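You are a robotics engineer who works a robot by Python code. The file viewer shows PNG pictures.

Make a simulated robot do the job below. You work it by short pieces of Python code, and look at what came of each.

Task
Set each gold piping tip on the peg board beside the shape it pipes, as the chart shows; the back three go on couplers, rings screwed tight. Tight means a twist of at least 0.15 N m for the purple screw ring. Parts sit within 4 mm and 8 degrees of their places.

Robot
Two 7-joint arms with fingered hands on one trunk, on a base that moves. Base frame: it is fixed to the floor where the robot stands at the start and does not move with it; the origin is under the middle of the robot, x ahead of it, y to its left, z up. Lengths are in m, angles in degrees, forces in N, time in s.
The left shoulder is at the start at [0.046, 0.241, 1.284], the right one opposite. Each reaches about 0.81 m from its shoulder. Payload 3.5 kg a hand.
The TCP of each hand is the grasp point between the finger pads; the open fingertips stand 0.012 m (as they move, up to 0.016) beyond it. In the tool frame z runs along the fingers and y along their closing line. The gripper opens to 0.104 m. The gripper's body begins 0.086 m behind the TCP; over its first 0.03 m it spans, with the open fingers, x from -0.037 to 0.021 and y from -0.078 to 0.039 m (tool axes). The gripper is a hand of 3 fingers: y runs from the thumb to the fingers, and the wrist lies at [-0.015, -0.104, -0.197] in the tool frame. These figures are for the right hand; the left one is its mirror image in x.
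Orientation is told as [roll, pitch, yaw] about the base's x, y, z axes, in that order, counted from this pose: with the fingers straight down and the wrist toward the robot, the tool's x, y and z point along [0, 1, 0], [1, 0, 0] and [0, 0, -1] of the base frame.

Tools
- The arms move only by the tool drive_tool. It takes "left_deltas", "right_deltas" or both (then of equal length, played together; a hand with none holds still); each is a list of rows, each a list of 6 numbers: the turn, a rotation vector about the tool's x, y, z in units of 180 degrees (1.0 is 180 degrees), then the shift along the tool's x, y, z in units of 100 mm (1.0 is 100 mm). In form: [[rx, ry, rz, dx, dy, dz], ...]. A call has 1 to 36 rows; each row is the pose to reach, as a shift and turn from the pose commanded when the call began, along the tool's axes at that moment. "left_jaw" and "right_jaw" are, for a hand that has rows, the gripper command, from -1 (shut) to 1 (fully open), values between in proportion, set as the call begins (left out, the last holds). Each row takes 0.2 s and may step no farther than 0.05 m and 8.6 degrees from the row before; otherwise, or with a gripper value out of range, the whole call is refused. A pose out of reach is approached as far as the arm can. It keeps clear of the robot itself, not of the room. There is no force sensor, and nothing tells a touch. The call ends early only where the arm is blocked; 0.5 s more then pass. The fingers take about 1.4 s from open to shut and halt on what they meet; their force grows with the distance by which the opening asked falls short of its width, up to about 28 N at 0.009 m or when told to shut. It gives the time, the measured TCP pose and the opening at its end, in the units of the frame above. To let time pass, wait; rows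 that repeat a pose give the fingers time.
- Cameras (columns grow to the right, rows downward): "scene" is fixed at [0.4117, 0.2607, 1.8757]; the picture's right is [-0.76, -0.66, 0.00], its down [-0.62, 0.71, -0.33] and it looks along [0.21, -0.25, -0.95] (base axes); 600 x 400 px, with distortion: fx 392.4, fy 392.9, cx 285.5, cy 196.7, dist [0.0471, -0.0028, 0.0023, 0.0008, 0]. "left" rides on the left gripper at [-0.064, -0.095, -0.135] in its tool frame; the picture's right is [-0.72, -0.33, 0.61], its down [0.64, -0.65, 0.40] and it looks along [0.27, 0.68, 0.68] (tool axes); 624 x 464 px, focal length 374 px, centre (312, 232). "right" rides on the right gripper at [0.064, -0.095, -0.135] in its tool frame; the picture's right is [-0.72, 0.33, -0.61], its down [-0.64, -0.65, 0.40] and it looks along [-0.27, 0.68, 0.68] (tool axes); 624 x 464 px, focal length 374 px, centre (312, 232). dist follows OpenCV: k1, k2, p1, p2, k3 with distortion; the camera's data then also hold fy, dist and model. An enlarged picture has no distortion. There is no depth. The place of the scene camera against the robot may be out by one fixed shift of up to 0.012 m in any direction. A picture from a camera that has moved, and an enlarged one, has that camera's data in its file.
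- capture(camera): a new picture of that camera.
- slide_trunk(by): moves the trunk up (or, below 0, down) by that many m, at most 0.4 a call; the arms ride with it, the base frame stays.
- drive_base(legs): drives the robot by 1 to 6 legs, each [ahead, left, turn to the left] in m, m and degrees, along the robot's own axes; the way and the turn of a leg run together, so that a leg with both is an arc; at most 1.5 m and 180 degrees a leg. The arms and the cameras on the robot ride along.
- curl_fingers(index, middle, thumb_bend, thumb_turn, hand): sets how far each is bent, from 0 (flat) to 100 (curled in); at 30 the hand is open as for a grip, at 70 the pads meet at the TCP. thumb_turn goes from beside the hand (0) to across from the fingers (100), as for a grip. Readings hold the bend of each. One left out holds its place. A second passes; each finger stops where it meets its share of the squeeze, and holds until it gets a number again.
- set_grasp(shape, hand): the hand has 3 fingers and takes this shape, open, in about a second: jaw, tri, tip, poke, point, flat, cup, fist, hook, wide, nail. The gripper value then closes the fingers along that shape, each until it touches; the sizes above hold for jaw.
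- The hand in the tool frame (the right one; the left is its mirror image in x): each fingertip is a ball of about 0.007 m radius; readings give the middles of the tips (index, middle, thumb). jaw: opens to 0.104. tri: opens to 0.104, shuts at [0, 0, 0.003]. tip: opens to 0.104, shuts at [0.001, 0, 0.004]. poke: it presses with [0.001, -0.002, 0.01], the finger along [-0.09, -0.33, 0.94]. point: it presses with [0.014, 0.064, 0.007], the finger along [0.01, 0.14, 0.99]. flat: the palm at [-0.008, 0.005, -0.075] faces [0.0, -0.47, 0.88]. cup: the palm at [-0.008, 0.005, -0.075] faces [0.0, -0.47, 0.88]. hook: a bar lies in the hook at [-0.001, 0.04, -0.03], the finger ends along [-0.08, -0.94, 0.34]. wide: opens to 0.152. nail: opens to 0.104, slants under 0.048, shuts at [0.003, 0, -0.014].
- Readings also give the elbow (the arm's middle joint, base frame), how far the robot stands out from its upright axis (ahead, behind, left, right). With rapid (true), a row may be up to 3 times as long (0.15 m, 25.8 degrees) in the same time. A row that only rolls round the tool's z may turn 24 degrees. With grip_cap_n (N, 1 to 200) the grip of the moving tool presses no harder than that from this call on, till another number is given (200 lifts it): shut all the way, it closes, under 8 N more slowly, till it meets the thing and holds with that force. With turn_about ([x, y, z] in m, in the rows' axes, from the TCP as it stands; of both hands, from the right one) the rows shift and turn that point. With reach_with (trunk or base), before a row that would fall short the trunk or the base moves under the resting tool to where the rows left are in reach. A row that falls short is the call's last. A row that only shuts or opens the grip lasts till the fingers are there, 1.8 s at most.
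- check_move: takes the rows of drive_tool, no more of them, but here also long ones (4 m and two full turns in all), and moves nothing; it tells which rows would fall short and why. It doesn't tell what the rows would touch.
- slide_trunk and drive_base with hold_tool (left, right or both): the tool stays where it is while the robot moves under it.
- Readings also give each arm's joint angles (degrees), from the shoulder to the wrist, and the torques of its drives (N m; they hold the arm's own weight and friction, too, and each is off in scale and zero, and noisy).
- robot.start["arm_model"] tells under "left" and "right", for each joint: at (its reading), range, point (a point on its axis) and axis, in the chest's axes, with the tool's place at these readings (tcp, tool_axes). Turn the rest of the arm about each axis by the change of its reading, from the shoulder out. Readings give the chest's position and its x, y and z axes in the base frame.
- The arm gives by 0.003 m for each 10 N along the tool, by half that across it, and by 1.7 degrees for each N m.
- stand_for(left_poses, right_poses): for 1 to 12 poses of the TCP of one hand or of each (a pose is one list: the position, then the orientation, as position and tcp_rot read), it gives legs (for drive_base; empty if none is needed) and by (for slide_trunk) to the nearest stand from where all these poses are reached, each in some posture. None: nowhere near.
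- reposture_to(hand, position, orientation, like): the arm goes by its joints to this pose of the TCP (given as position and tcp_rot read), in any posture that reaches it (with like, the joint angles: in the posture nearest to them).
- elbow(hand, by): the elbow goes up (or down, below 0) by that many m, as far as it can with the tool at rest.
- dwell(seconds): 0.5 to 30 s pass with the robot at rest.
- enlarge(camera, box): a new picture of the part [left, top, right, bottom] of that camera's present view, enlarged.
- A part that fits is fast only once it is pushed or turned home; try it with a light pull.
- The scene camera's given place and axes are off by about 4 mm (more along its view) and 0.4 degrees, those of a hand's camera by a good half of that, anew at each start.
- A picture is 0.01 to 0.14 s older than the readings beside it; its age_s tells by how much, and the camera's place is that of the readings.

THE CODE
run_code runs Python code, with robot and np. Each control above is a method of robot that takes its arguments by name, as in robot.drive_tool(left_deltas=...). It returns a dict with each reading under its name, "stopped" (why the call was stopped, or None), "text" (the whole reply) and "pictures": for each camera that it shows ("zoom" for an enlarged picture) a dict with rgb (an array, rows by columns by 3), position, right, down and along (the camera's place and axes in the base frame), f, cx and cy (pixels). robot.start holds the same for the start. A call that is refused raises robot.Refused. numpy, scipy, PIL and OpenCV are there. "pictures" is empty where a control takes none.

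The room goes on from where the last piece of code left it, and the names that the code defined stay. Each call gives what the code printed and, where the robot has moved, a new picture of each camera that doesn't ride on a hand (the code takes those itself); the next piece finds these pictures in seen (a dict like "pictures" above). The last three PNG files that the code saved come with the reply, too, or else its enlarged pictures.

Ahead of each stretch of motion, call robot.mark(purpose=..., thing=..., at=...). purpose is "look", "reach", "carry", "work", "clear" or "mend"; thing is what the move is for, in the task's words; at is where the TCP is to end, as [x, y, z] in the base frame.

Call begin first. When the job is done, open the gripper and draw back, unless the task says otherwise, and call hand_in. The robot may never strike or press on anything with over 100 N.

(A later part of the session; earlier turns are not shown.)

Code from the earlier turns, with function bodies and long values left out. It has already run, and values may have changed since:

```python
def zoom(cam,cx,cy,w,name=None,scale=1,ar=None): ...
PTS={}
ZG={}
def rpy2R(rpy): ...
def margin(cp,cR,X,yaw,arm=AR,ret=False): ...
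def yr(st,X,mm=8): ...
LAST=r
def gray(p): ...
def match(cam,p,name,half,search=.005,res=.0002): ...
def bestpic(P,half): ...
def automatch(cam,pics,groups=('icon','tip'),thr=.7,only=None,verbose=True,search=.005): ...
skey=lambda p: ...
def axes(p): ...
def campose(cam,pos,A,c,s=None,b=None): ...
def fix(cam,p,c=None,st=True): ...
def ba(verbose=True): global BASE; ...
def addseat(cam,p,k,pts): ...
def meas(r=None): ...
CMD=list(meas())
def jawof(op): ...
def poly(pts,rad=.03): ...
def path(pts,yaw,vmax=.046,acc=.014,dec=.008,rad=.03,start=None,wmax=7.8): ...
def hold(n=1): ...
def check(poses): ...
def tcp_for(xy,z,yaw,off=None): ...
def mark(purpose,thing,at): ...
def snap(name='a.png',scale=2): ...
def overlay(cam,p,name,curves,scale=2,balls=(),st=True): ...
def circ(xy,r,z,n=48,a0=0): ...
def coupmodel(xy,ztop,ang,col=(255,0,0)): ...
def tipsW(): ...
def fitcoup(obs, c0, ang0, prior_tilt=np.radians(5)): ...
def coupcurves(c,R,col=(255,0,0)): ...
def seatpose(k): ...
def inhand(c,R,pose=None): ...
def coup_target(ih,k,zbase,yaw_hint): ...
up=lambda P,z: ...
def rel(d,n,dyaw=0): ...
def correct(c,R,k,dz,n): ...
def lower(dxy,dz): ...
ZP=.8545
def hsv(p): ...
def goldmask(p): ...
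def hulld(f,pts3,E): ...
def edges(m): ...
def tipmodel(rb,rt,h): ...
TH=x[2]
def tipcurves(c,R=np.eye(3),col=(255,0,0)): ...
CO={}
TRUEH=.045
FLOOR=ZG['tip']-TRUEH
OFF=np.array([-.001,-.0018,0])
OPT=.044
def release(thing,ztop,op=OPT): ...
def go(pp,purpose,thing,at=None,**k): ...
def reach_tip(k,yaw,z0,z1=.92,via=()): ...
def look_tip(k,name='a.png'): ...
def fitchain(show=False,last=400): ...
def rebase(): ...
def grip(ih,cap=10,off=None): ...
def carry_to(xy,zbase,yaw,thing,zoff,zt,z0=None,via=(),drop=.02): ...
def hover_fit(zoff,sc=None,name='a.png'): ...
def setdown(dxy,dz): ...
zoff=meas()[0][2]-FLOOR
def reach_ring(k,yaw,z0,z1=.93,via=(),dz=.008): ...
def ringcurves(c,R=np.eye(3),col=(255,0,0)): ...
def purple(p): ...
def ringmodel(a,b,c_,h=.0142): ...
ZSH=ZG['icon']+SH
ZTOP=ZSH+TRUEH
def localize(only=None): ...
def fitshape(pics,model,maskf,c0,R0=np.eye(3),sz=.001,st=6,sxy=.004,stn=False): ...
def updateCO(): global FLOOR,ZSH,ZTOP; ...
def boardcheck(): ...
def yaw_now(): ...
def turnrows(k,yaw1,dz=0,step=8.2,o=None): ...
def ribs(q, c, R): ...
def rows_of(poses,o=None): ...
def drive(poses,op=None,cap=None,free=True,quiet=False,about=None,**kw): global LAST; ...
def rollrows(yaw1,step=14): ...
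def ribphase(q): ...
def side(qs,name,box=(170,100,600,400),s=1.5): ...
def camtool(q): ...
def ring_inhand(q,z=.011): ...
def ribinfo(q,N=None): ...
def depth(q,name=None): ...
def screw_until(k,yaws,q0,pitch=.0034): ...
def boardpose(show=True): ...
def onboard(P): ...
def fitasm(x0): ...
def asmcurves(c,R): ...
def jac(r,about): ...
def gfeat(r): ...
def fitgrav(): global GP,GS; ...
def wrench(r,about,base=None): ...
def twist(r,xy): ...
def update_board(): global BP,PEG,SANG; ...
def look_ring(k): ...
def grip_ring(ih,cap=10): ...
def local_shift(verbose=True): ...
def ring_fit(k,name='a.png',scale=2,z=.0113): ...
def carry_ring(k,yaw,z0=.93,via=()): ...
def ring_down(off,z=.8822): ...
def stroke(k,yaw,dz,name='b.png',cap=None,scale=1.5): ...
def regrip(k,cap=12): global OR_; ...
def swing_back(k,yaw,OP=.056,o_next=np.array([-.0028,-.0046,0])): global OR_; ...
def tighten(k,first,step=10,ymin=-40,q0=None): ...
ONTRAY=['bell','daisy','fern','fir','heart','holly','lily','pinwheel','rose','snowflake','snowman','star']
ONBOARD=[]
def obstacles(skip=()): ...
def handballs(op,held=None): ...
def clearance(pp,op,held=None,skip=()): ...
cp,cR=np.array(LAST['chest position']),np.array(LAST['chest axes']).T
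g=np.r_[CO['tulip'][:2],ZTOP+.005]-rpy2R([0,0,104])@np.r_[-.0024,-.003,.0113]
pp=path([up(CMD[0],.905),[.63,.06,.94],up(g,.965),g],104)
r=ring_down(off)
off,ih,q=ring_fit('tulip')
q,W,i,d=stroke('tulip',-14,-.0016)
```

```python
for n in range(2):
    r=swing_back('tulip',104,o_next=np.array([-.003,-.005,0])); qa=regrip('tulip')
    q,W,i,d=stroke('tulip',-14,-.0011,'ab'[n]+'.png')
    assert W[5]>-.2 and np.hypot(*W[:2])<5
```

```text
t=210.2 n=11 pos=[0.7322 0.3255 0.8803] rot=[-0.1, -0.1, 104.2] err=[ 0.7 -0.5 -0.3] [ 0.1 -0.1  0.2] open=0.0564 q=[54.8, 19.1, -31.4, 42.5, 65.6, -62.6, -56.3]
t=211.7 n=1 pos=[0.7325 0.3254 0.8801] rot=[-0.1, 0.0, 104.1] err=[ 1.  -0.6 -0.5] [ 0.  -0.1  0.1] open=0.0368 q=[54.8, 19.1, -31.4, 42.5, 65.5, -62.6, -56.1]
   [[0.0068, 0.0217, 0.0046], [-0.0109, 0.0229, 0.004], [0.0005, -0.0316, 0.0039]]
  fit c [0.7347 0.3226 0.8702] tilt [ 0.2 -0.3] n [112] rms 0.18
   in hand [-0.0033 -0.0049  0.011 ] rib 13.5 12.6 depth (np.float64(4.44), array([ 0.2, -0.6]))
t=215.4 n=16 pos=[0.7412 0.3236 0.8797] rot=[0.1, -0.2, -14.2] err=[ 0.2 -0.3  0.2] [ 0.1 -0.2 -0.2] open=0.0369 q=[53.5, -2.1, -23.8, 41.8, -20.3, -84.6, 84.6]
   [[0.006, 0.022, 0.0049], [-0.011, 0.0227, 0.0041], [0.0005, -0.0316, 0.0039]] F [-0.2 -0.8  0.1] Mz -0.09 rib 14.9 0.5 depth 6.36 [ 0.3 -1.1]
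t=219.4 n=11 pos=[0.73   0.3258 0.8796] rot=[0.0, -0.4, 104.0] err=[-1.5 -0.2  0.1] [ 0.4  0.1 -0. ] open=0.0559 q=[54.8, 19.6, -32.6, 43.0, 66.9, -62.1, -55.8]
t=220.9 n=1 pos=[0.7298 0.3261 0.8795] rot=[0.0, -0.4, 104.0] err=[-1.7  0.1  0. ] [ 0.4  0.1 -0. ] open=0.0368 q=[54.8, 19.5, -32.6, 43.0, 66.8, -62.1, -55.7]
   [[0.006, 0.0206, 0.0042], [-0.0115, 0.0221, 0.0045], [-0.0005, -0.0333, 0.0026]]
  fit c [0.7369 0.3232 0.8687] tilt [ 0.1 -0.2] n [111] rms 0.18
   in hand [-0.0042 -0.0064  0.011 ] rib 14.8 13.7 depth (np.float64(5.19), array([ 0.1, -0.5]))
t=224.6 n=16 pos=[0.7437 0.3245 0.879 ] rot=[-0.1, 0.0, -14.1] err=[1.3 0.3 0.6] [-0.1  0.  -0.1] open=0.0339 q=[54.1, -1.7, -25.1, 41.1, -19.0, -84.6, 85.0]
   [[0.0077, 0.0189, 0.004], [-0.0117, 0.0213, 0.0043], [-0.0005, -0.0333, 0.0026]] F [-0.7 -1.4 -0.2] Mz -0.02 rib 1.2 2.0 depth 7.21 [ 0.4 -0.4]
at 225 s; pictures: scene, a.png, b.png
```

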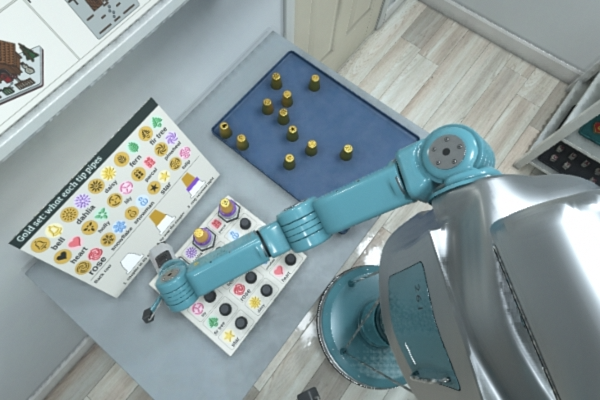

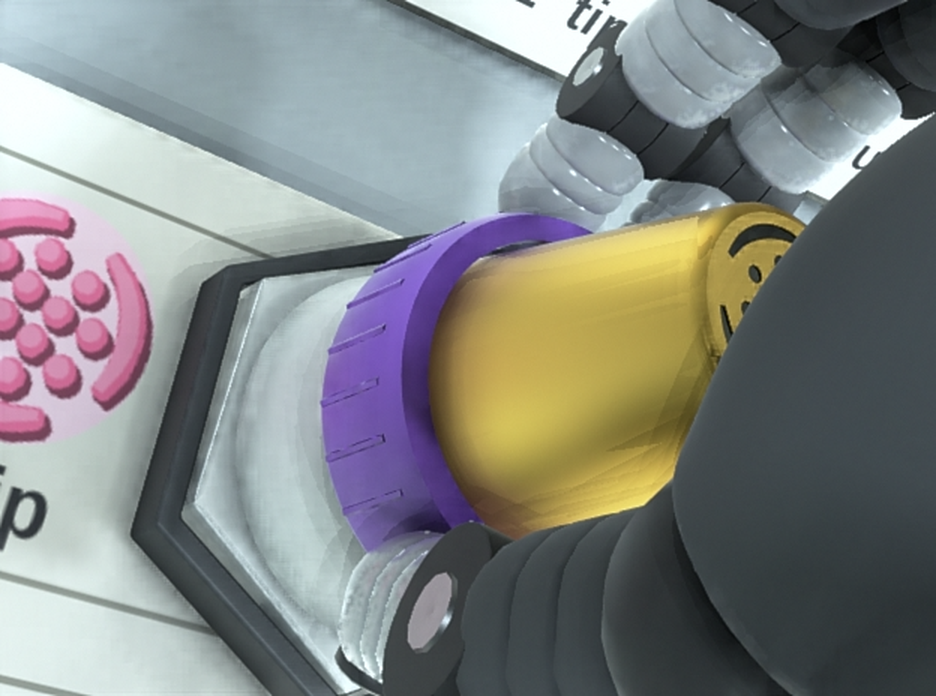

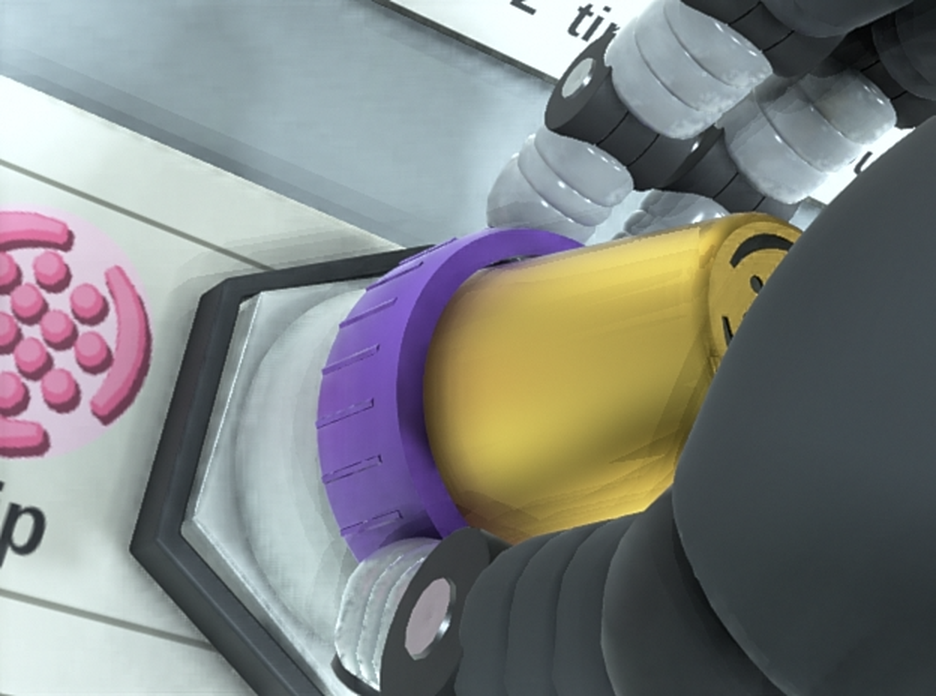

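```python
r=swing_back('tulip',104,o_next=np.array([-.003,-.005,0])); qa=regrip('tulip')
assert depth(qa)[0]<6.9
q,W,i,d=stroke('tulip',-14,-.0015,'a.png')
assert W[5]>-.17 and np.hypot(*W[:2])<5
r=swing_back('tulip',95,o_next=np.array([-.003,-.005,0])); qa=regrip('tulip')
q,W=tighten('tulip',40,q0=qa,ymin=0)
```

```text
t=228.7 n=11 pos=[0.7326 0.3262 0.8793] rot=[-0.2, -0.3, 104.1] err=[1.1 0.2 0.9] [ 0.3 -0.1  0.1] open=0.0566 q=[54.8, 19.4, -32.6, 42.2, 66.9, -61.7, -56.6]
t=230.1 n=1 pos=[0.7325 0.3265 0.8793] rot=[-0.2, -0.2, 104.0] err=[1.  0.5 0.9] [ 0.2 -0.2 -0. ] open=0.0377 q=[54.8, 19.4, -32.6, 42.3, 66.8, -61.7, -56.4]
   [[0.0062, 0.0209, 0.0038], [-0.0111, 0.0224, 0.004], [0.0002, -0.0329, 0.003]]
  fit c [0.7374 0.3213 0.8678] tilt [ 0.1 -0.3] n [113] rms 0.15
   in hand [-0.0032 -0.0058  0.011 ] rib 4.9 3.8 depth (np.float64(6.1), array([ 0.1, -0.7]))
t=233.7 n=16 pos=[0.7417 0.3234 0.879 ] rot=[0.1, -0.4, -14.0] err=[ 0.  -0.2  2.1] [-0.  -0.4  0. ] open=0.0354 q=[53.8, -1.2, -26.5, 41.5, -18.1, -84.5, 85.7]
   [[0.0068, 0.0204, 0.0033], [-0.0124, 0.0209, 0.0035], [0.0002, -0.0329, 0.003]] F [ 0.4 -1.4 -1.5] Mz -0.04 rib 4.6 5.5 depth 8.78 [ 0.2 -1. ]
t=237.5 n=10 pos=[0.7312 0.3275 0.8761] rot=[-0.4, -0.2, 95.1] err=[-1.   0.9 -0.8] [ 0.2 -0.4  0.1] open=0.057 q=[51.5, 21.7, -34.5, 50.6, 61.9, -57.8, -41.6]
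t=239.0 n=1 pos=[0.7313 0.3276 0.8764] rot=[-0.4, -0.2, 95.0] err=[-0.9  1.  -0.5] [ 0.2 -0.4 -0. ] open=0.0349 q=[51.5, 21.7, -34.5, 50.7, 61.8, -57.8, -41.4]
   [[0.0064, 0.021, 0.0041], [-0.0119, 0.022, 0.0037], [-0.0005, -0.0319, 0.0027]]
  fit c [0.7361 0.3223 0.8673] tilt [ 0.1 -0.7] n [110] rms 0.18
   in hand [-0.0032 -0.0052  0.011 ] rib 2.3 7.3 depth (np.float64(7.09), array([ 0. , -1.1]))
t=240.7 n=7 pos=[0.7374 0.3286 0.8764] rot=[-0.1, -0.2, 55.1] err=[1.4 0.8 0.3] [ 0.1 -0.2  0.1] open=0.034 q=[43.7, 21.0, -34.9, 68.0, 24.3, -58.3, 20.1]
   [[0.0067, 0.0194, 0.0041], [-0.0128, 0.0209, 0.0044], [-0.0007, -0.0324, 0.0032]] F [ 0.  -2.7 -1.1] Mz -0.16 rib 3.8 13.8 depth 7.63 [ 0.6 -0. ]
      step lag 1.5
t=241.6 n=3 pos=[0.7362 0.3282 0.8767] rot=[0.1, -0.1, 45.2] err=[-0.8  0.6  0.7] [0.1 0.  0.2] open=0.034 q=[43.0, 18.6, -33.8, 68.5, 15.5, -62.5, 31.7]
   [[0.0067, 0.0194, 0.0041], [-0.0128, 0.0209, 0.0044], [-0.0007, -0.0324, 0.0032]] F [-0.7 -3.9 -2. ] Mz -0.15 rib 4.4 4.5 depth 7.7 [0.7 0. ]
      step lag 0.6
t=242.5 n=3 pos=[0.737  0.3281 0.8764] rot=[0.3, -0.4, 35.5] err=[-1.   0.8  0.5] [ 0.5 -0.1  0.5] open=0.034 q=[42.8, 15.8, -32.8, 67.9, 7.5, -66.5, 42.1]
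   [[0.0067, 0.0194, 0.0041], [-0.0113, 0.0208, 0.0042], [-0.0014, -0.0318, 0.0035]] F [ 0.4 -3.1 -2.1] Mz -0.18 rib 6.9 12.3 depth 7.93 [ 0.6 -0.1]
      step lag 2.5
at 242 s; pictures: scene, a.png, b.png
```

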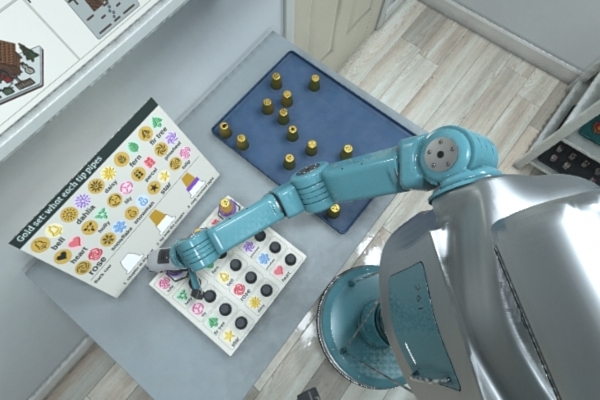

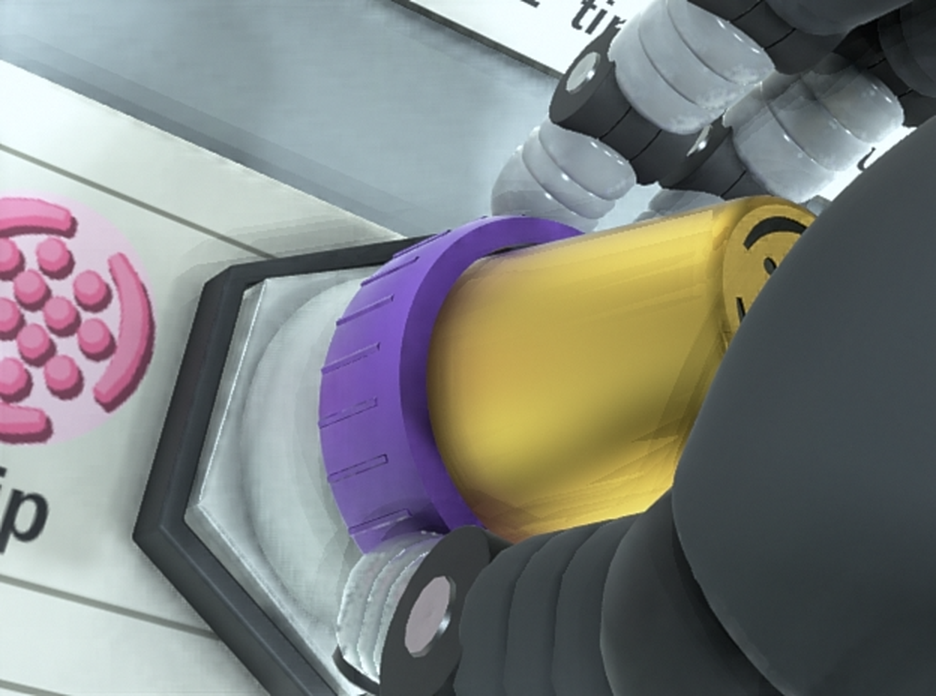

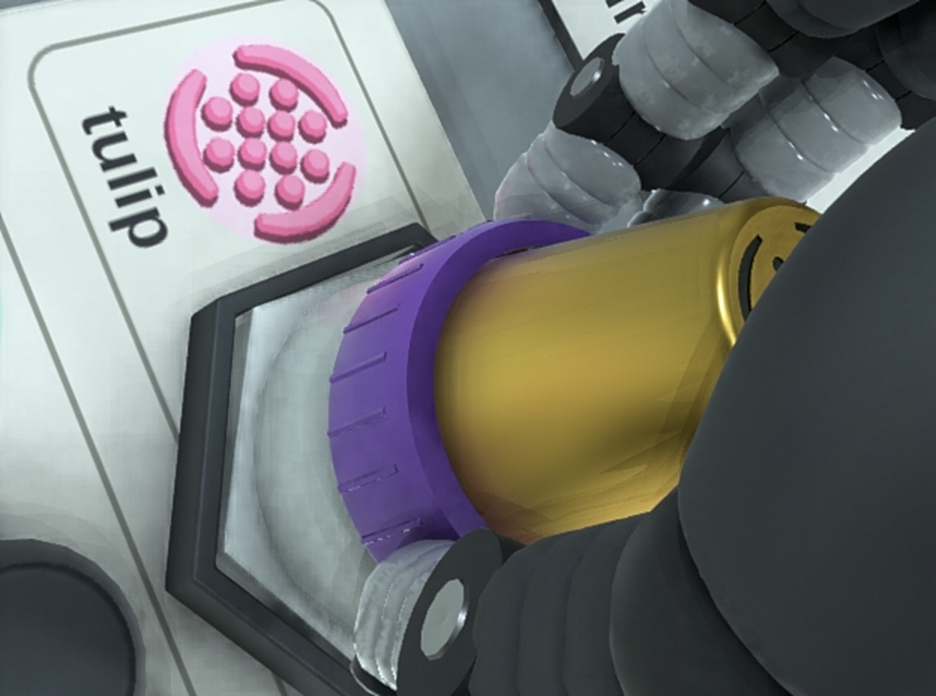

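```python
for n in range(3):
    q,W,i,d=stroke('tulip',yaw_now()-6,0); print(LAST['right_joint torques'])
    if W[5]<-.33 or np.hypot(*W[:2])>5.5 or np.abs(d[1]).max()>2: break
```

```text
t=243.3 n=3 pos=[0.7384 0.3275 0.8756] rot=[0.1, -0.3, 29.2] err=[-0.1  0.5 -0.3] [ 0.2 -0.2  0.2] open=0.0338 q=[43.3, 13.8, -32.4, 66.6, 3.0, -69.5, 48.1]
   [[0.0067, 0.0194, 0.0041], [-0.0113, 0.0208, 0.0042], [-0.0014, -0.0318, 0.0035]] F [-0.1 -3.5 -1.6] Mz -0.3 rib 7.5 6.8 depth 8.35 [ 0.6 -0.1]
[11.54, 1.77, 2.39, 2.48, -0.35, -0.6, 0.1]
t=244.1 n=3 pos=[0.7389 0.3273 0.8755] rot=[0.3, -0.2, 23.5] err=[-0.1  0.6 -0.4] [ 0.4 -0.1  0.5] open=0.0334 q=[43.8, 12.0, -31.9, 65.1, -0.6, -71.9, 53.3]
   [[0.0067, 0.0194, 0.0041], [-0.0113, 0.0208, 0.0042], [-0.0014, -0.0318, 0.0035]] F [-0.1 -3.1 -2.2] Mz -0.32 rib 8.5 2.1 depth 8.48 [ 0.6 -0.1]
[10.87, 1.39, 2.07, 2.76, -0.4, -0.6, 0.12]
t=244.9 n=3 pos=[0.74   0.3286 0.8765] rot=[-0.1, -0.1, 17.4] err=[0.5 2.3 0.6] [-0.1 -0.1  0.4] open=0.0334 q=[44.8, 9.9, -31.5, 62.8, -4.4, -74.8, 58.8]
   [[0.0067, 0.0194, 0.0041], [-0.0113, 0.0208, 0.0042], [-0.0014, -0.0318, 0.0035]] F [-0.8 -3.7 -2.1] Mz -0.4 rib 8.6 11.0 depth 8.17 [ 0.5 -0.2]
[11.26, 0.94, 1.58, 2.42, -0.38, -0.87, 0.14]
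at 245 s; pictures: scene, b.png
```

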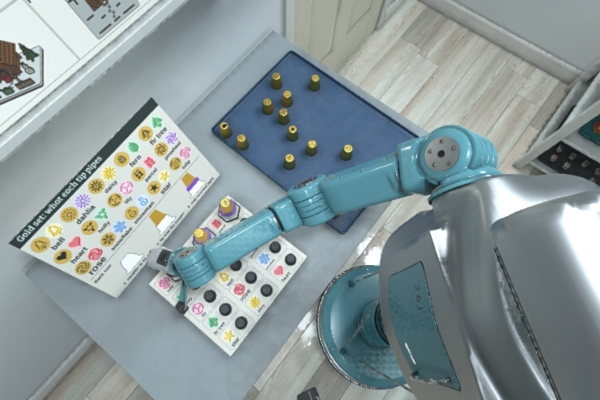

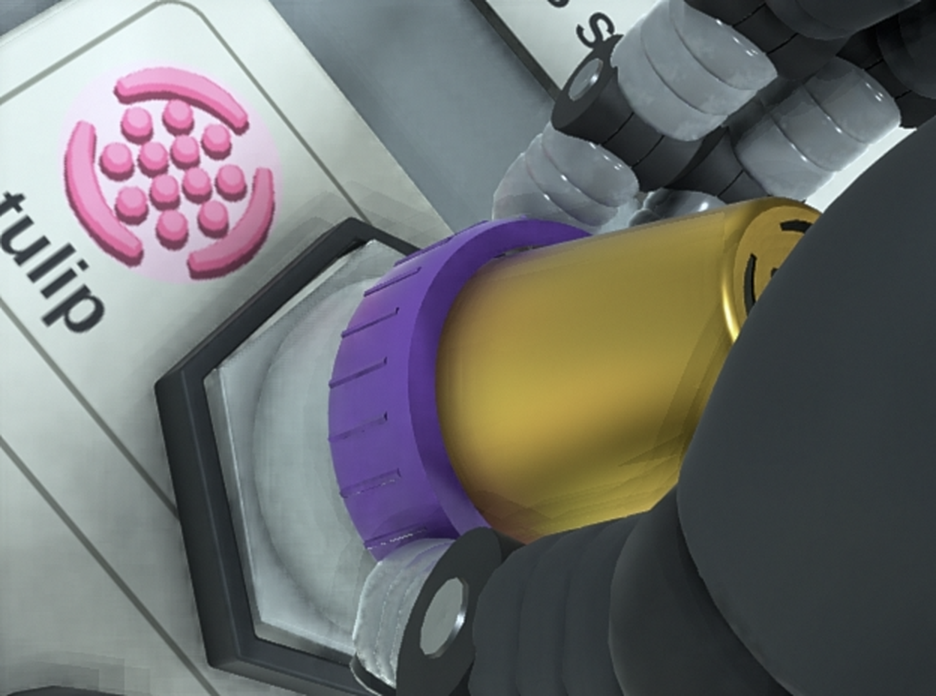

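```python
print(meas(), ONTRAY, ONBOARD)
print({k:np.round(v,4) for k,v in PEG.items()})
```

```text
(array([0.74  , 0.3286, 0.8765]), array([[-0.299 ,  0.9542,  0.0022],
       [ 0.9542,  0.299 , -0.0011],
       [-0.0017,  0.0017, -1.    ]])) ['bell', 'daisy', 'fern', 'fir', 'heart', 'holly', 'lily', 'pinwheel', 'rose', 'snowflake', 'snowman', 'star'] []
{'bell': array([0.6303, 0.2177, 0.8626]), 'daisy': array([0.5268, 0.2127, 0.8626]), 'fern': array([0.6822, 0.2202, 0.8626]), 'fir': array([0.5743, 0.3147, 0.8626]), 'heart': array([0.5317, 0.113 , 0.8626]), 'holly': array([0.6778, 0.32  , 0.8626]), 'lily': array([0.6258, 0.3172, 0.8626]), 'pinwheel': array([0.6351, 0.1177, 0.8626]), 'rose': array([0.5785, 0.2152, 0.8626]), 'snowflake': array([0.5834, 0.1152, 0.8626]), 'snowman': array([0.6868, 0.1202, 0.8626]), 'star': array([0.522 , 0.3122, 0.8626])}
at 245 s; pictures: none, as the robot has not moved
```

```python
r=release('purple screw ring',.96,op=.058)
print(r['right_fingertips'])
p=zoom('right',270,300,300,'a.png')
```

```text
t=246.4 n=1 pos=[0.7402 0.3261 0.8755] rot=[-0.3, -0.1, 17.0] err=[ 0.7 -0.2 -0.4] [-0.2 -0.2 -0. ] open=0.0577 q=[44.8, 9.8, -31.5, 62.6, -4.6, -75.0, 59.1]
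[[0.0062, 0.0368, 0.0032], [-0.0112, 0.0365, 0.0033], [0.0001, -0.0372, 0.003]]
at 246 s; pictures: scene, a.png
```

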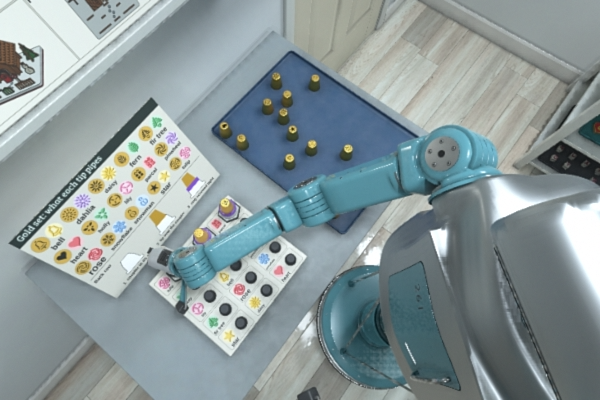

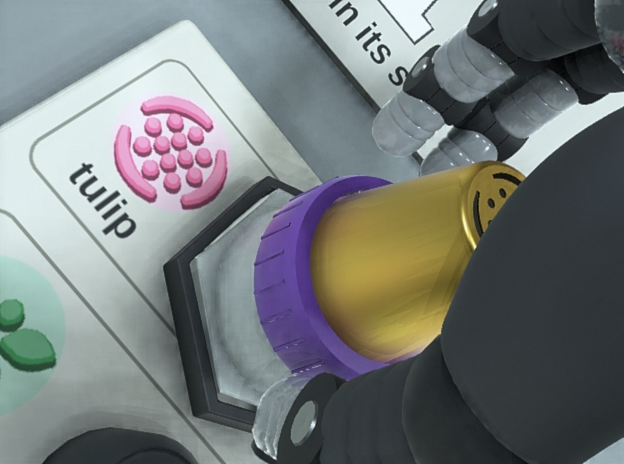

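```python
def chest(): return np.array(LAST['chest position']),np.array(LAST['chest axes']).T
cp,cR=chest()
print(margin(cp,cR,meas()[0],17,ret=True))
ys=list(range(0,171,10))
print('yaw      ',*[f'{y:4d}' for y in ys])
for k in ONTRAY:
    print(f'T {k:9s}',*[f"{min(margin(cp,cR,up(PTS['tip:'+k],z),y) for z in (ZP,.935)):4.0f}" for y in ys])
for k in PEG:
    print(f'P {k:9s}',*[f"{min(margin(cp,cR,up(PEG[k],z),y) for z in (.868,.935)):4.0f}" for y in ys])
```

```text
(np.float64(46.49415340077954), array([ 68.4306,  23.4942, -86.4121,  62.    ,  33.0057, -67.3371,  88.1233]), array([0.6242, 0.0165, 1.1619]))
yaw          0   10   20   30   40   50   60   70   80   90  100  110  120  130  140  150  160  170
T bell        42   41   40   38   40   36   25    7  -99  -99  -99  -99  -99  -99  -99  -99  -99  -99
T daisy       33   36   38   42   43   40   40   37   36   34   34   24   14  -99  -99  -99  -99  -99
T fern        40   41   42   44   48   52   55   54   48   39   30   16  -99  -99  -99  -99  -99  -99
T fir          8    9   10   12   16   19   22   26   31   35   34   32   31   32   33   35   34   30
T heart       58   58   57   54   49   42   34   23  -99  -99  -99  -99  -99  -99  -99  -99  -99  -99
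T holly      -99  -99  -99  -99  -99  -99  -99  -99  -99  -99    0    2    5    8   10   11   12   14
T lily         6    8   10   13   16   20   24   28   29   27   29   29   29   30   31   33   37   34
T pinwheel   -99    0    4    7   10   14   17   20   23   19   19   21   21   19   21   25   29   27
T rose        45   47   46   46   47   47   42   32   19  -99  -99  -99  -99  -99  -99  -99  -99  -99
T snowflake   51   47   42   34   22  -99  -99  -99  -99  -99  -99  -99  -99  -99  -99  -99  -99  -99
T snowman     43   43   43   42   43   40   40   32   21  -99  -99  -99  -99  -99  -99  -99  -99  -99
T star        20   22   24   27   31   35   35   36   33   32   31   30   29   27   29   31   28   22
P bell        27   27   30   28   27   26   28   29   32   35   39   44   48   54   56   49   44   38
P daisy       16   21   22   19   17   16   15   16   17   19   22   26   30   34   38   42   47   50
P fern        29   34   36   35   34   35   36   38   42   46   50   55   59   52   46   38   29   19
P fir         28   28   33   35   38   41   40   41   42   46   49   53   56   54   48   40   32   20
P heart        9    6    3    1  -99  -99  -99    1    3    6    8   12   15   19   22   26   30   33
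P holly       34   36   39   45   49   55   56   58   60   55   49   42   32   19  -99  -99  -99  -99
P lily        29   33   35   38   45   47   47   48   50   54   58   56   50   42   32   20  -99  -99
P pinwheel    17   14   12   12   12   12   14   16   19   22   26   30   35   40   44   48   45   42
P rose        22   25   25   22   21   20   20   22   24   26   30   34   38   42   48   52   49   45
P snowflake   12    9    7    6    4    5    6    8   10   14   16   20   24   28   32   36   40   43
P snowman     24   22   20   20   20   21   23   26   30   34   38   42   47   52   49   44   42   36
P star        25   27   28   32   34   36   36   36   36   38   42   45   50   54   51   48   44   38
at 246 s; pictures: none, as the robot has not moved
```

```python
def clr_at(P,yaw,op,skip,held=None,zs=(0,.01,.02,.035,.05)):
    B=handballs(op,held); O=obstacles(skip); T=rpy2R([0,0,yaw]); best=(9,'')
    for dz in zs:
        X=B[:,:3]@T.T+P+[0,0,dz]
        for n,xy,z0,z1,r0,r1 in O:
            z=np.clip(X[:,2],z0,z1); dr=np.linalg.norm(X[:,:2]-xy,axis=1)-(r0+(r1-r0)*(z-z0)/(z1-z0))
            d=(np.hypot(np.maximum(dr,0),X[:,2]-z)-B[:,3]).min()
            if d<best[0]: best=(d,n)
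    return best
ORDER=['fern','heart','rose','snowflake','snowman','bell','daisy','star','fir','lily','pinwheel','holly']
T0,B0=list(ONTRAY),list(ONBOARD)
print('yaw        ',*[f'{y:4d}' for y in ys])
for k in ORDER:
    print(f'T {k:9s}',*[f"{1e3*clr_at(tcp_for(PTS['tip:'+k],ZP,y),y,.044,(k,))[0]:4.0f}" for y in ys])
    ONTRAY.remove(k)
    print(f'P {k:9s}',*[f"{1e3*clr_at(tcp_for(PEG[k],.868,y),y,.044,('peg '+k,))[0]:4.0f}" for y in ys])
    ONBOARD.append(k)
ONTRAY[:]=T0; ONBOARD[:]=B0
print(OPT)
```

```text
yaw            0   10   20   30   40   50   60   70   80   90  100  110  120  130  140  150  160  170
T fern         7    7    6    7   11   16   21   26   32   38   43   41   36   30   23   17   12    7
P fern       -11  -11  -11  -11   -4    1    6   12   18   23   28   24   20   13    7    1   -7  -14
T heart      115  108  100   93   86   81   77   75   75   77   81   86   93  100  108  116  122  116
P heart        3    2    1    2    5   10   15   21   27   32   37   33   29   24   19   14   10    7
T rose        -1   -1    1    5   11    8    5    5    7   11   16   23   24   19   13    8    3    1
P rose         3    3    1    2    5   10   15   21   26   32   32   27   21   16   11    6    3    2
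T snowflake   15   20   26   32   38   44   49   48   42   37   31   26   21   16   14   13   14   12
P snowflake   -9   -8   -5    1    5   10   15   21   26   32   27   21   16   10    5   -0   -5   -7
T snowman     30   35   39   40   35   29   24   19   13    8    5    4    5    4    3    6   10   15
P snowman    -11  -11  -11  -11   -4    1    6   12   17   23   28   25   20   14    8    2   -6  -14
T bell       125  120  113  105   97   90   85   81   80   81   79   79   81   85   91   98  106  115
P bell        -8   -8   -7   -5   -0    5   10   16   21   27   27   22   16   11    6    0   -5   -7
T daisy        8   13   20   26   32   37   41   38   33   27   22   17   12    7    4    4    5    3
P daisy       -6   -6   -8   -5   -0    5   10   16   21   27   32   29   24   19   13    6    0   -5
T star        13   14   16   21   27   33   39   45   40   34   29   26   26   26   23   18   15   14
P star         4    3    2    3    6   10   16   21   27   32   34   34   29   24   20   15   11    8
T fir         54   49   43   36   30   25   21   19   18   20   24   29   35   41   47   52   57   52
P fir         -8   -8   -4    1    5   10   15   21   26   32   27   22   17   11    6    1   -4   -6
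T lily        47   42   38   36   37   39   43   48   55   62   70   76   79   73   68   63   55   47
P lily        -9   -8   -5    1    5   10   15   21   26   32   27   21   16   10    5   -0   -5   -7
T pinwheel   137  145  153  152  146  137  129  122  116  112  109  109  109  108  109  111  116  122
P pinwheel    -9   -8   -8   -5   -0    5   10   16   21   27   27   22   16   11    5   -0   -5   -7
T holly      149  141  133  126  120  114  109  106  105  107  105  105  107  112  118  125  133  142
P holly      -11  -11  -11  -11   -4    1    6   12   18   23   27   22   17   11    6    0   -7  -14
0.044
at 246 s; pictures: none, as the robot has not moved
```

```python
k='fern'
g=tcp_for(PTS['tip:'+k],ZP,80)
pp=path([up(CMD[0],.965),np.array([.77,.06,.965]),up(g,.925),g],80)
print(clearance(pp,.058,skip=(k,'asm tulip')), len(pp))
go(pp,'reach',k+' piping tip')
c,ih=look_tip(k)
update_board()
zoom('scene',235,270,170,'b.png');
```

```text
(0.0128, 'peg holly', 0, 6) 17
t=250.1 n=17 pos=[ 0.8598 -0.0523  0.8545] rot=[0.2, 0.0, 80.1] err=[-0.8  0.   0. ] [0.  0.2 0.1] open=0.0577 q=[6.1, 55.3, 4.5, 62.6, 90.1, -61.1, -65.8]
  fit c [ 0.8601 -0.0548  0.8242] tilt [-0.4 -0.1] n [208] rms 0.29
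  in hand [-0.0008 -0.0024  0.0303]
board turn -0.73 shift [ 1.5655 -1.7733] n 19 res 0.15924119052657115
at 250 s; pictures: scene, a.png, b.png
```

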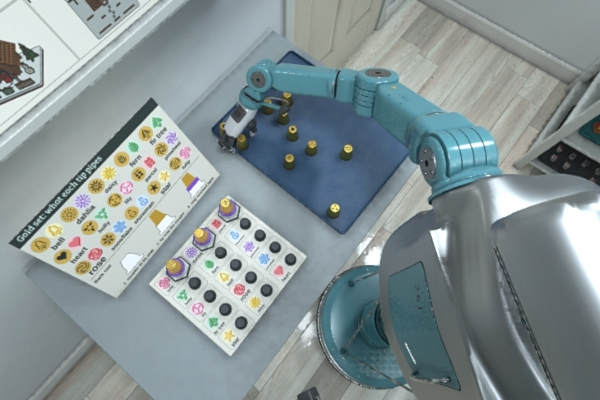

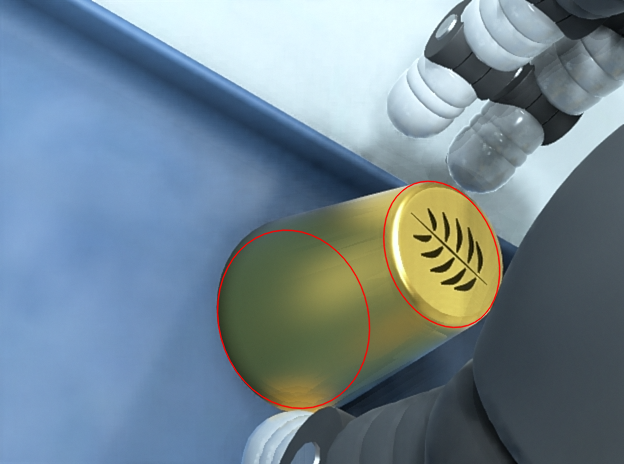

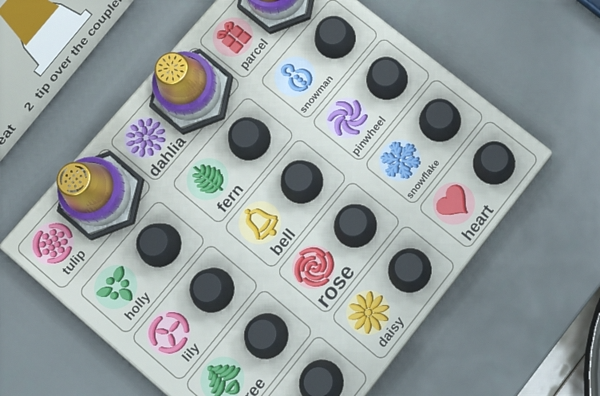

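```python
zoom('scene',140,160,110,'a.png',scale=2); zoom('scene',85,225,130,'b.png',scale=2); zoom('scene',300,130,200,'c.png',scale=2);
```

```text
at 250 s; pictures: a.png, b.png, c.png
```

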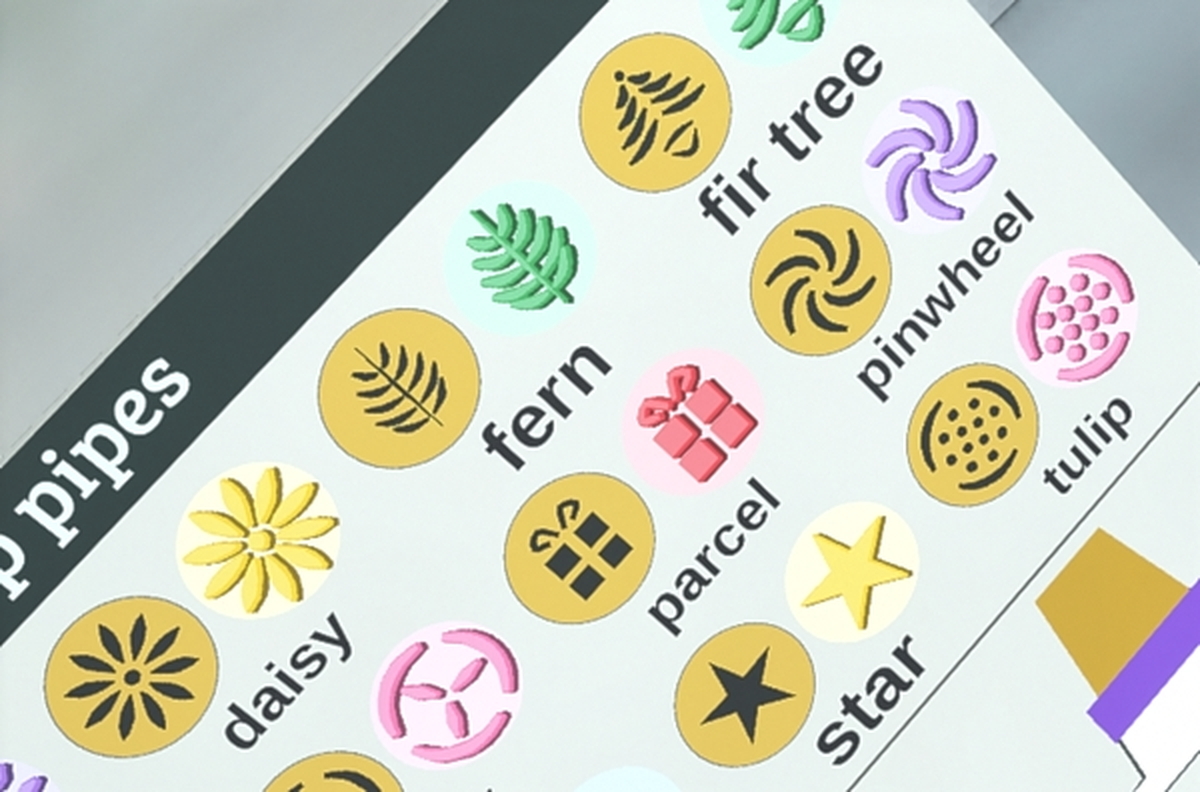

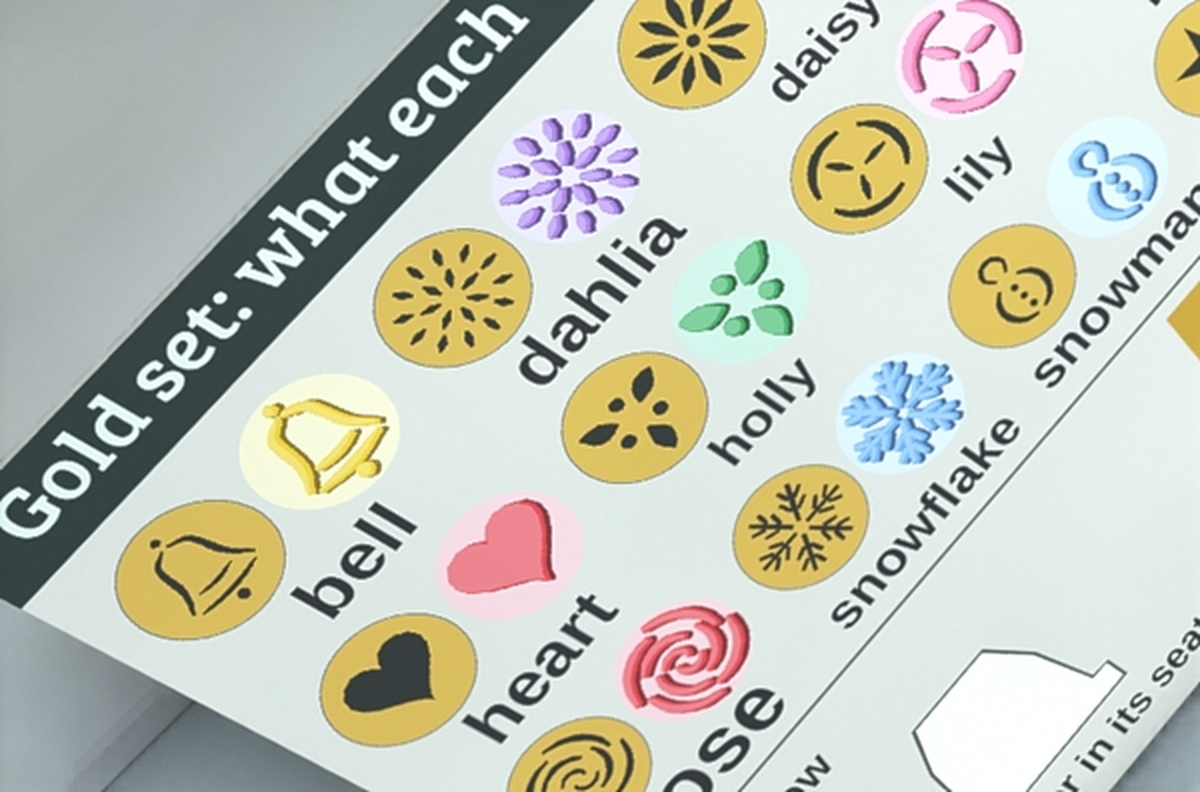

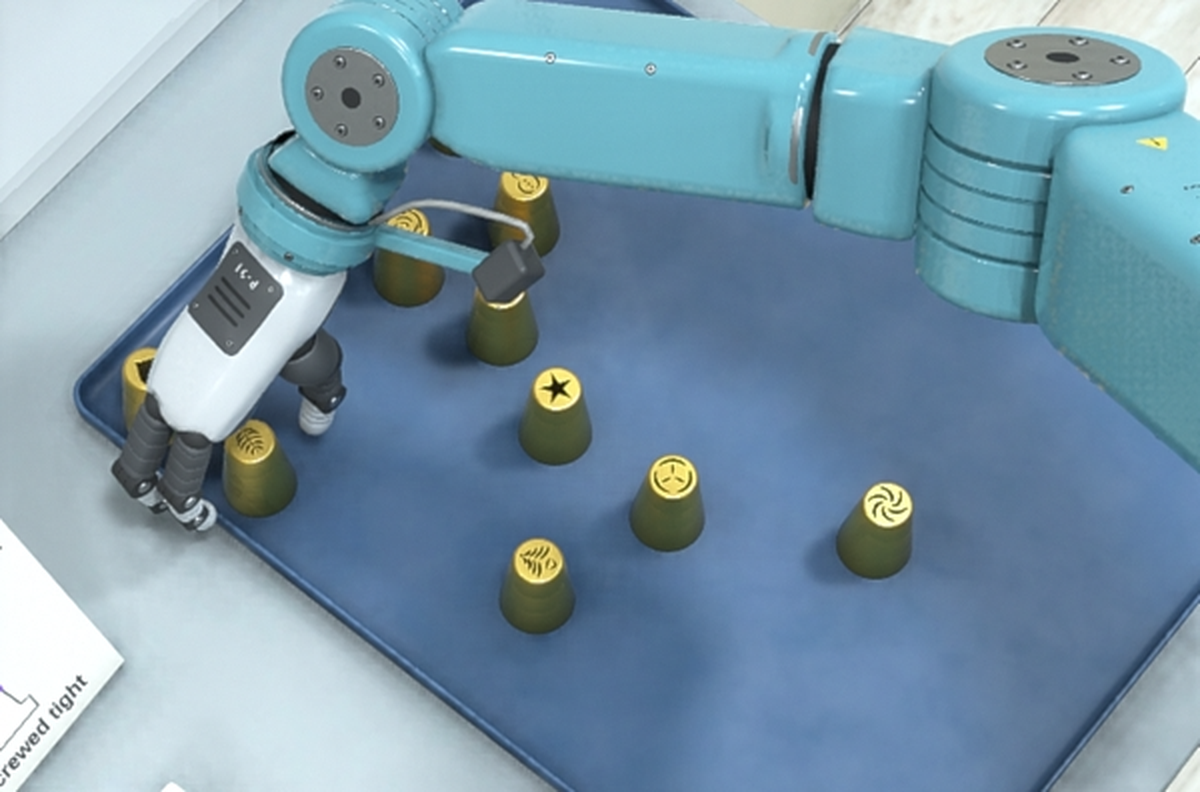

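```python
def fetch(k,ih,yaw,zt=.94,via=(),z0=None,hov=.007):
    global zoff
    mark('reach',k+' piping tip',CMD[0])
    r=grip(ih)
    assert .017<r['right_opening']<.031, r['right_opening']
    zoff=meas()[0][2]-FLOOR
    ONTRAY.remove(k)
    return carry(k,yaw,zt,via,z0,hov)
def carry(k,yaw,zt=.94,via=(),z0=None,hov=.007):
    g=np.r_[PEG[k][:2],ZG['peg']+hov+zoff]-rpy2R([0,0,yaw])@OFF
    pp=path([up(CMD[0],zt if z0 is None else z0),*via,up(g,zt),g],yaw)
    cl=clearance(pp,.026,held=(.0185,zoff),skip=('peg '+k,)); print('  clearance',cl,len(pp))
    assert cl[0]>.004
    r=go(pp,'carry',k+' piping tip',at=up(g,ZG['icon']+zoff))
    return aim(k)
def aim(k):
    c,R,q=hover_fit(zoff); s=local_shift()
    d=PEG[k][:2]-(c-s)[:2]
    print('  to peg',(d*1e3).round(1),'base z',c[2].round(4),'by arm',((PEG[k]-(meas()[0]+meas()[1]@OFF))[:2]*1e3).round(1))
    a=np.linspace(0,2*np.pi,60); circ=lambda z,r:np.c_[PEG[k][0]+s[0]+r*np.cos(a),PEG[k][1]+s[1]+r*np.sin(a),z+0*a]
    q2=zoom('right',240,330,300)
    overlay('right',q2,'a.png',list(tipcurves(c-[0,0,TH-TRUEH],R))+[circ(ZG['icon'],.0158)],st=False,scale=1)
    return d,c,R
d,c,R=fetch('fern',ih,80,zt=.965)
```

```text
t=252.0 n=1 pos=[ 0.86   -0.0525  0.8549] rot=[0.2, 0.0, 80.1] err=[-0.2 -1.   0.3] [0.  0.2 0.1] open=0.0256 q=[6.0, 55.3, 4.5, 62.8, 90.0, -61.0, -65.7]
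   [[0.0056, 0.0162, 0.0029], [-0.0112, 0.0162, 0.0041], [-0.0002, -0.0224, 0.0016]]
  clearance (0.0151, 'asm dahlia', 14, 16) 15
t=255.5 n=15 pos=[0.6813 0.2219 0.8976] rot=[0.0, -0.1, 80.0] err=[-0.2 -0.2 -0.3] [ 0.1 -0.  -0. ] open=0.0206 q=[25.6, 39.2, -27.0, 98.6, 46.1, -62.6, -2.6]
  fit c [0.6816 0.2182 0.8671] tilt [-0.2  2.2] n [141] rms 0.25
  in hand [-0.0009 -0.0036  0.0305]
  local shift [-0.3 -0. ] n 3
  to peg [0.3 1.9] base z 0.8694 by arm [0.2 0.2]
Traceback (most recent call last):
  File "code107", line 8, in fetch
    return carry(k,yaw,zt,via,z0,hov)
  File "code107", line 15, in carry
    return aim(k)
  File "code107", line 22, in aim
    overlay('right',q2,'a.png',list(tipcurves(c-[0,0,TH-TRUEH],R))+[circ(ZG['icon'],.0158)],st=False,scale=1)
    ~~~~~~~^^^^^^^^^^^^^^^^^^^^^^^^^^^^^^^^^^^^^^^^^^^^^^^^^^^^^^^^^^^^^^^^^^^^^^^^^^^^^^^^^^^^^^^^^^^^^^^^^^
  File "code24", line 4, in overlay
    for c,col in curves:
        ^^^^^
ValueError: too many values to unpack (expected 2)
at 256 s; pictures: scene, 445_zoom.png, 446_zoom.png, 447_zoom.png
```

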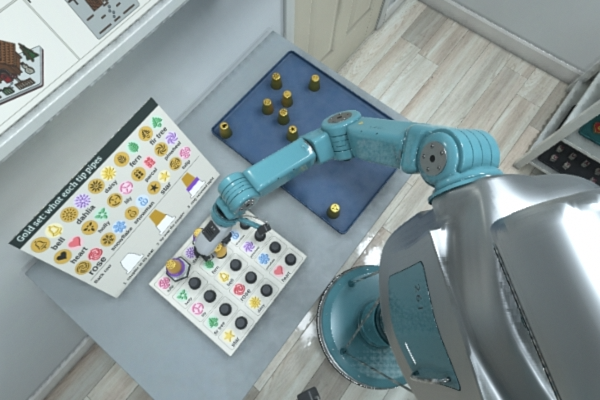

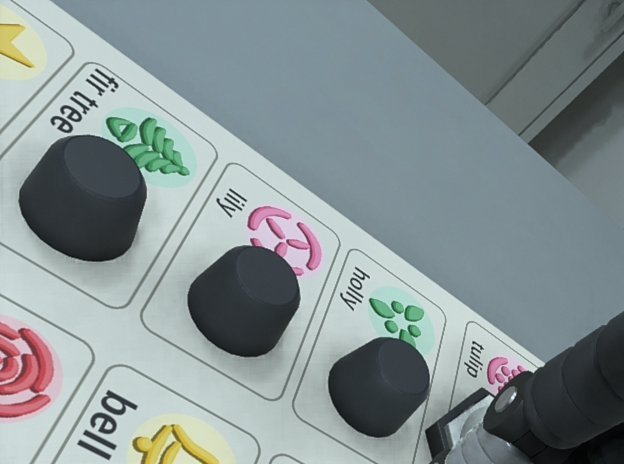

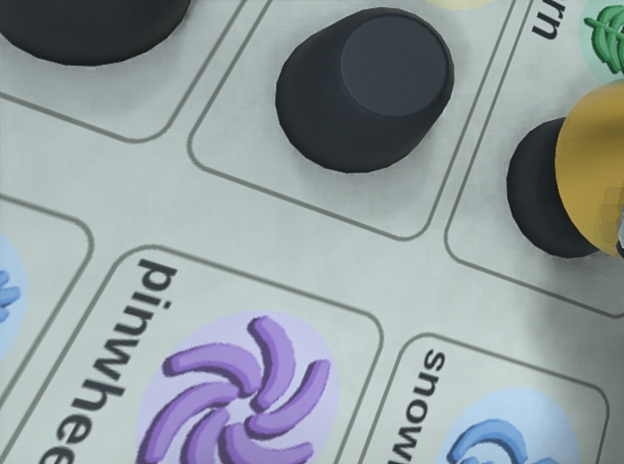

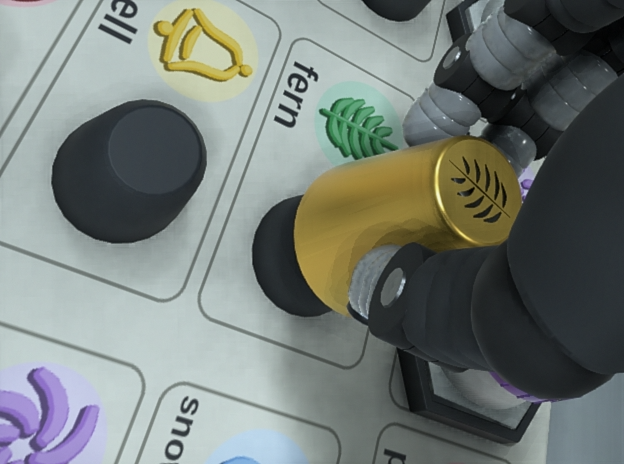

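```python
def aim(k):
    c,R,q=hover_fit(zoff); s=local_shift()
    d=PEG[k][:2]-(c-s)[:2]
    print('  to peg',(d*1e3).round(1),'base z',c[2].round(4),'by arm',((PEG[k]-(meas()[0]+meas()[1]@OFF))[:2]*1e3).round(1))
    a=np.linspace(0,2*np.pi,60); circ=lambda z,r:np.c_[PEG[k][0]+s[0]+r*np.cos(a),PEG[k][1]+s[1]+r*np.sin(a),z+0*a]
    q2=zoom('right',240,330,300); tc=list(tipcurves(c-[0,0,TH-TRUEH],R))
    overlay('right',q2,'a.png',tc+[(circ(ZG['icon'],.0158),tc[0][1])],st=False,scale=1)
    return d,c,R
d,c,R=aim('fern')
tq0=np.array(LAST['right_joint torques'])
r=setdown(d,ZG['icon']+.0004-c[2])
print(np.array(r['right_joint torques'])-tq0)
c,R,q=hover_fit(zoff); s=local_shift(); print(((c-s)-up(PEG['fern'],ZG['icon']))*1e3)
zoom('right',240,330,300,'b.png');
```

```text
fit c [0.6816 0.2183 0.8671] tilt [-0.1  2.2] n [142] rms 0.26
  in hand [-0.0009 -0.0036  0.0305]
  local shift [-0.3 -0. ] n 3
  to peg [0.3 1.8] base z 0.8694 by arm [0.2 0.2]
t=256.9 n=5 pos=[0.6819 0.2228 0.8697] rot=[0.0, -0.1, 80.0] err=[-1.5  1.3  1. ] [ 0.1 -0.  -0. ] open=0.0206 q=[24.6, 37.6, -28.1, 94.3, 45.1, -58.5, -4.8]
[ 0.    0.23  0.08  0.34  0.08 -0.07  0.07]
  fit c [0.6818 0.2208 0.8391] tilt [1.4 0.7] n [157] rms 0.24
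  in hand [-0.0002 -0.002   0.0306]
  local shift [-0.4  0.4] n 1
[0.0307 0.2756 0.8871]
at 257 s; pictures: scene, a.png, b.png
```

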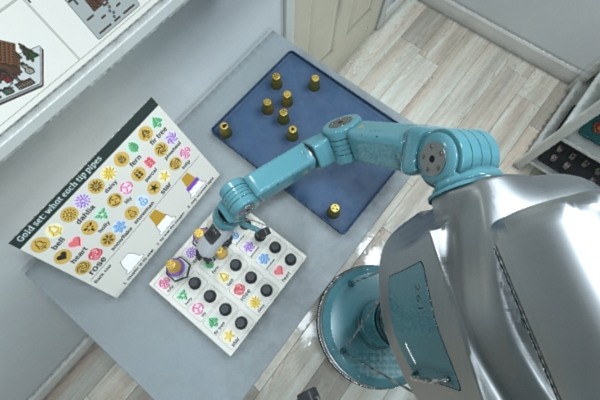

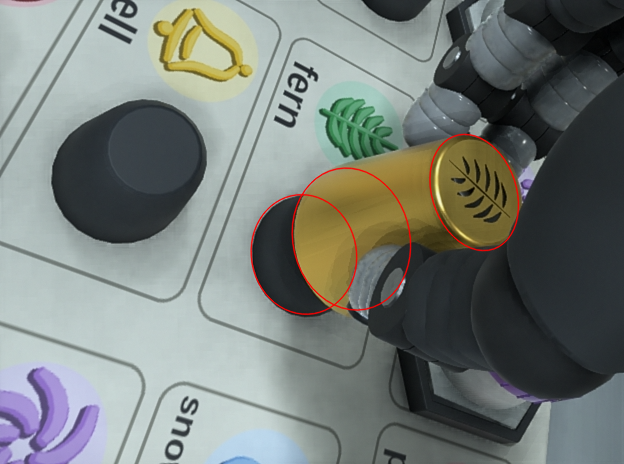

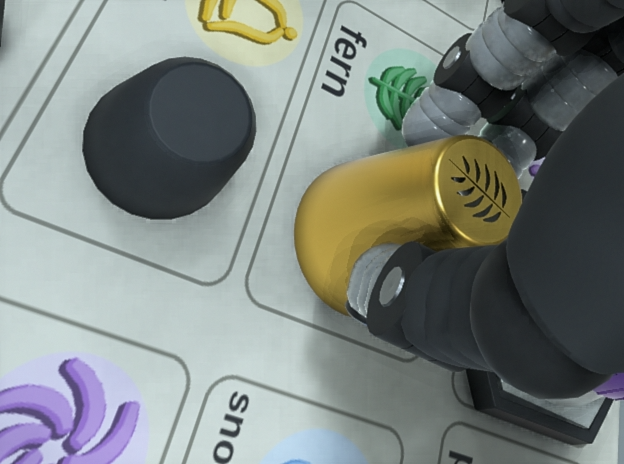

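```python
def nexttip(prev,k,yaw,z0=.935,z1=.92,via=(),name='a.png'):
    release(prev+' piping tip',z0); ONBOARD.append(prev)
    g=tcp_for(PTS['tip:'+k],ZP,yaw)
    pp=path([up(CMD[0],z0),*via,up(g,z1),g],yaw)
    cl=clearance(pp,.044,skip=(k,'on '+prev)); c2=clearance(pp,.044); print('  clearance',cl,c2,len(pp))
    assert cl[0]>.006
    go(pp,'reach',k+' piping tip')
    c,ih=look_tip(k,name)
    zoom('scene',235,280,170,'b.png')
    return ih
ih=nexttip('fern','heart',55,z0=.96,via=(np.array([.80,.04,.96]),))
```

```text
t=258.3 n=1 pos=[0.6819 0.2229 0.87  ] rot=[0.0, -0.1, 80.0] err=[-1.5  1.4  1.3] [ 0.1 -0.  -0. ] open=0.0427 q=[24.6, 37.6, -28.1, 94.3, 45.1, -58.6, -4.8]
  clearance (0.016, 'asm dahlia', 0, 3) (0.0051, 'on fern', 0, 6) 16
t=261.9 n=16 pos=[ 0.9212 -0.0433  0.8554] rot=[0.0, 0.1, 54.9] err=[-4.4  5.1  0.9] [-0.1  0.1 -0.1] open=0.0428 q=[15.5, 54.4, -1.7, 56.4, 77.9, -49.4, -40.5]
  fit c [ 0.9257 -0.0504  0.8242] tilt [-0.  0.] n [137] rms 0.25
  in hand [-0.0078 -0.0032  0.0312]
at 262 s; pictures: scene, a.png, b.png
```

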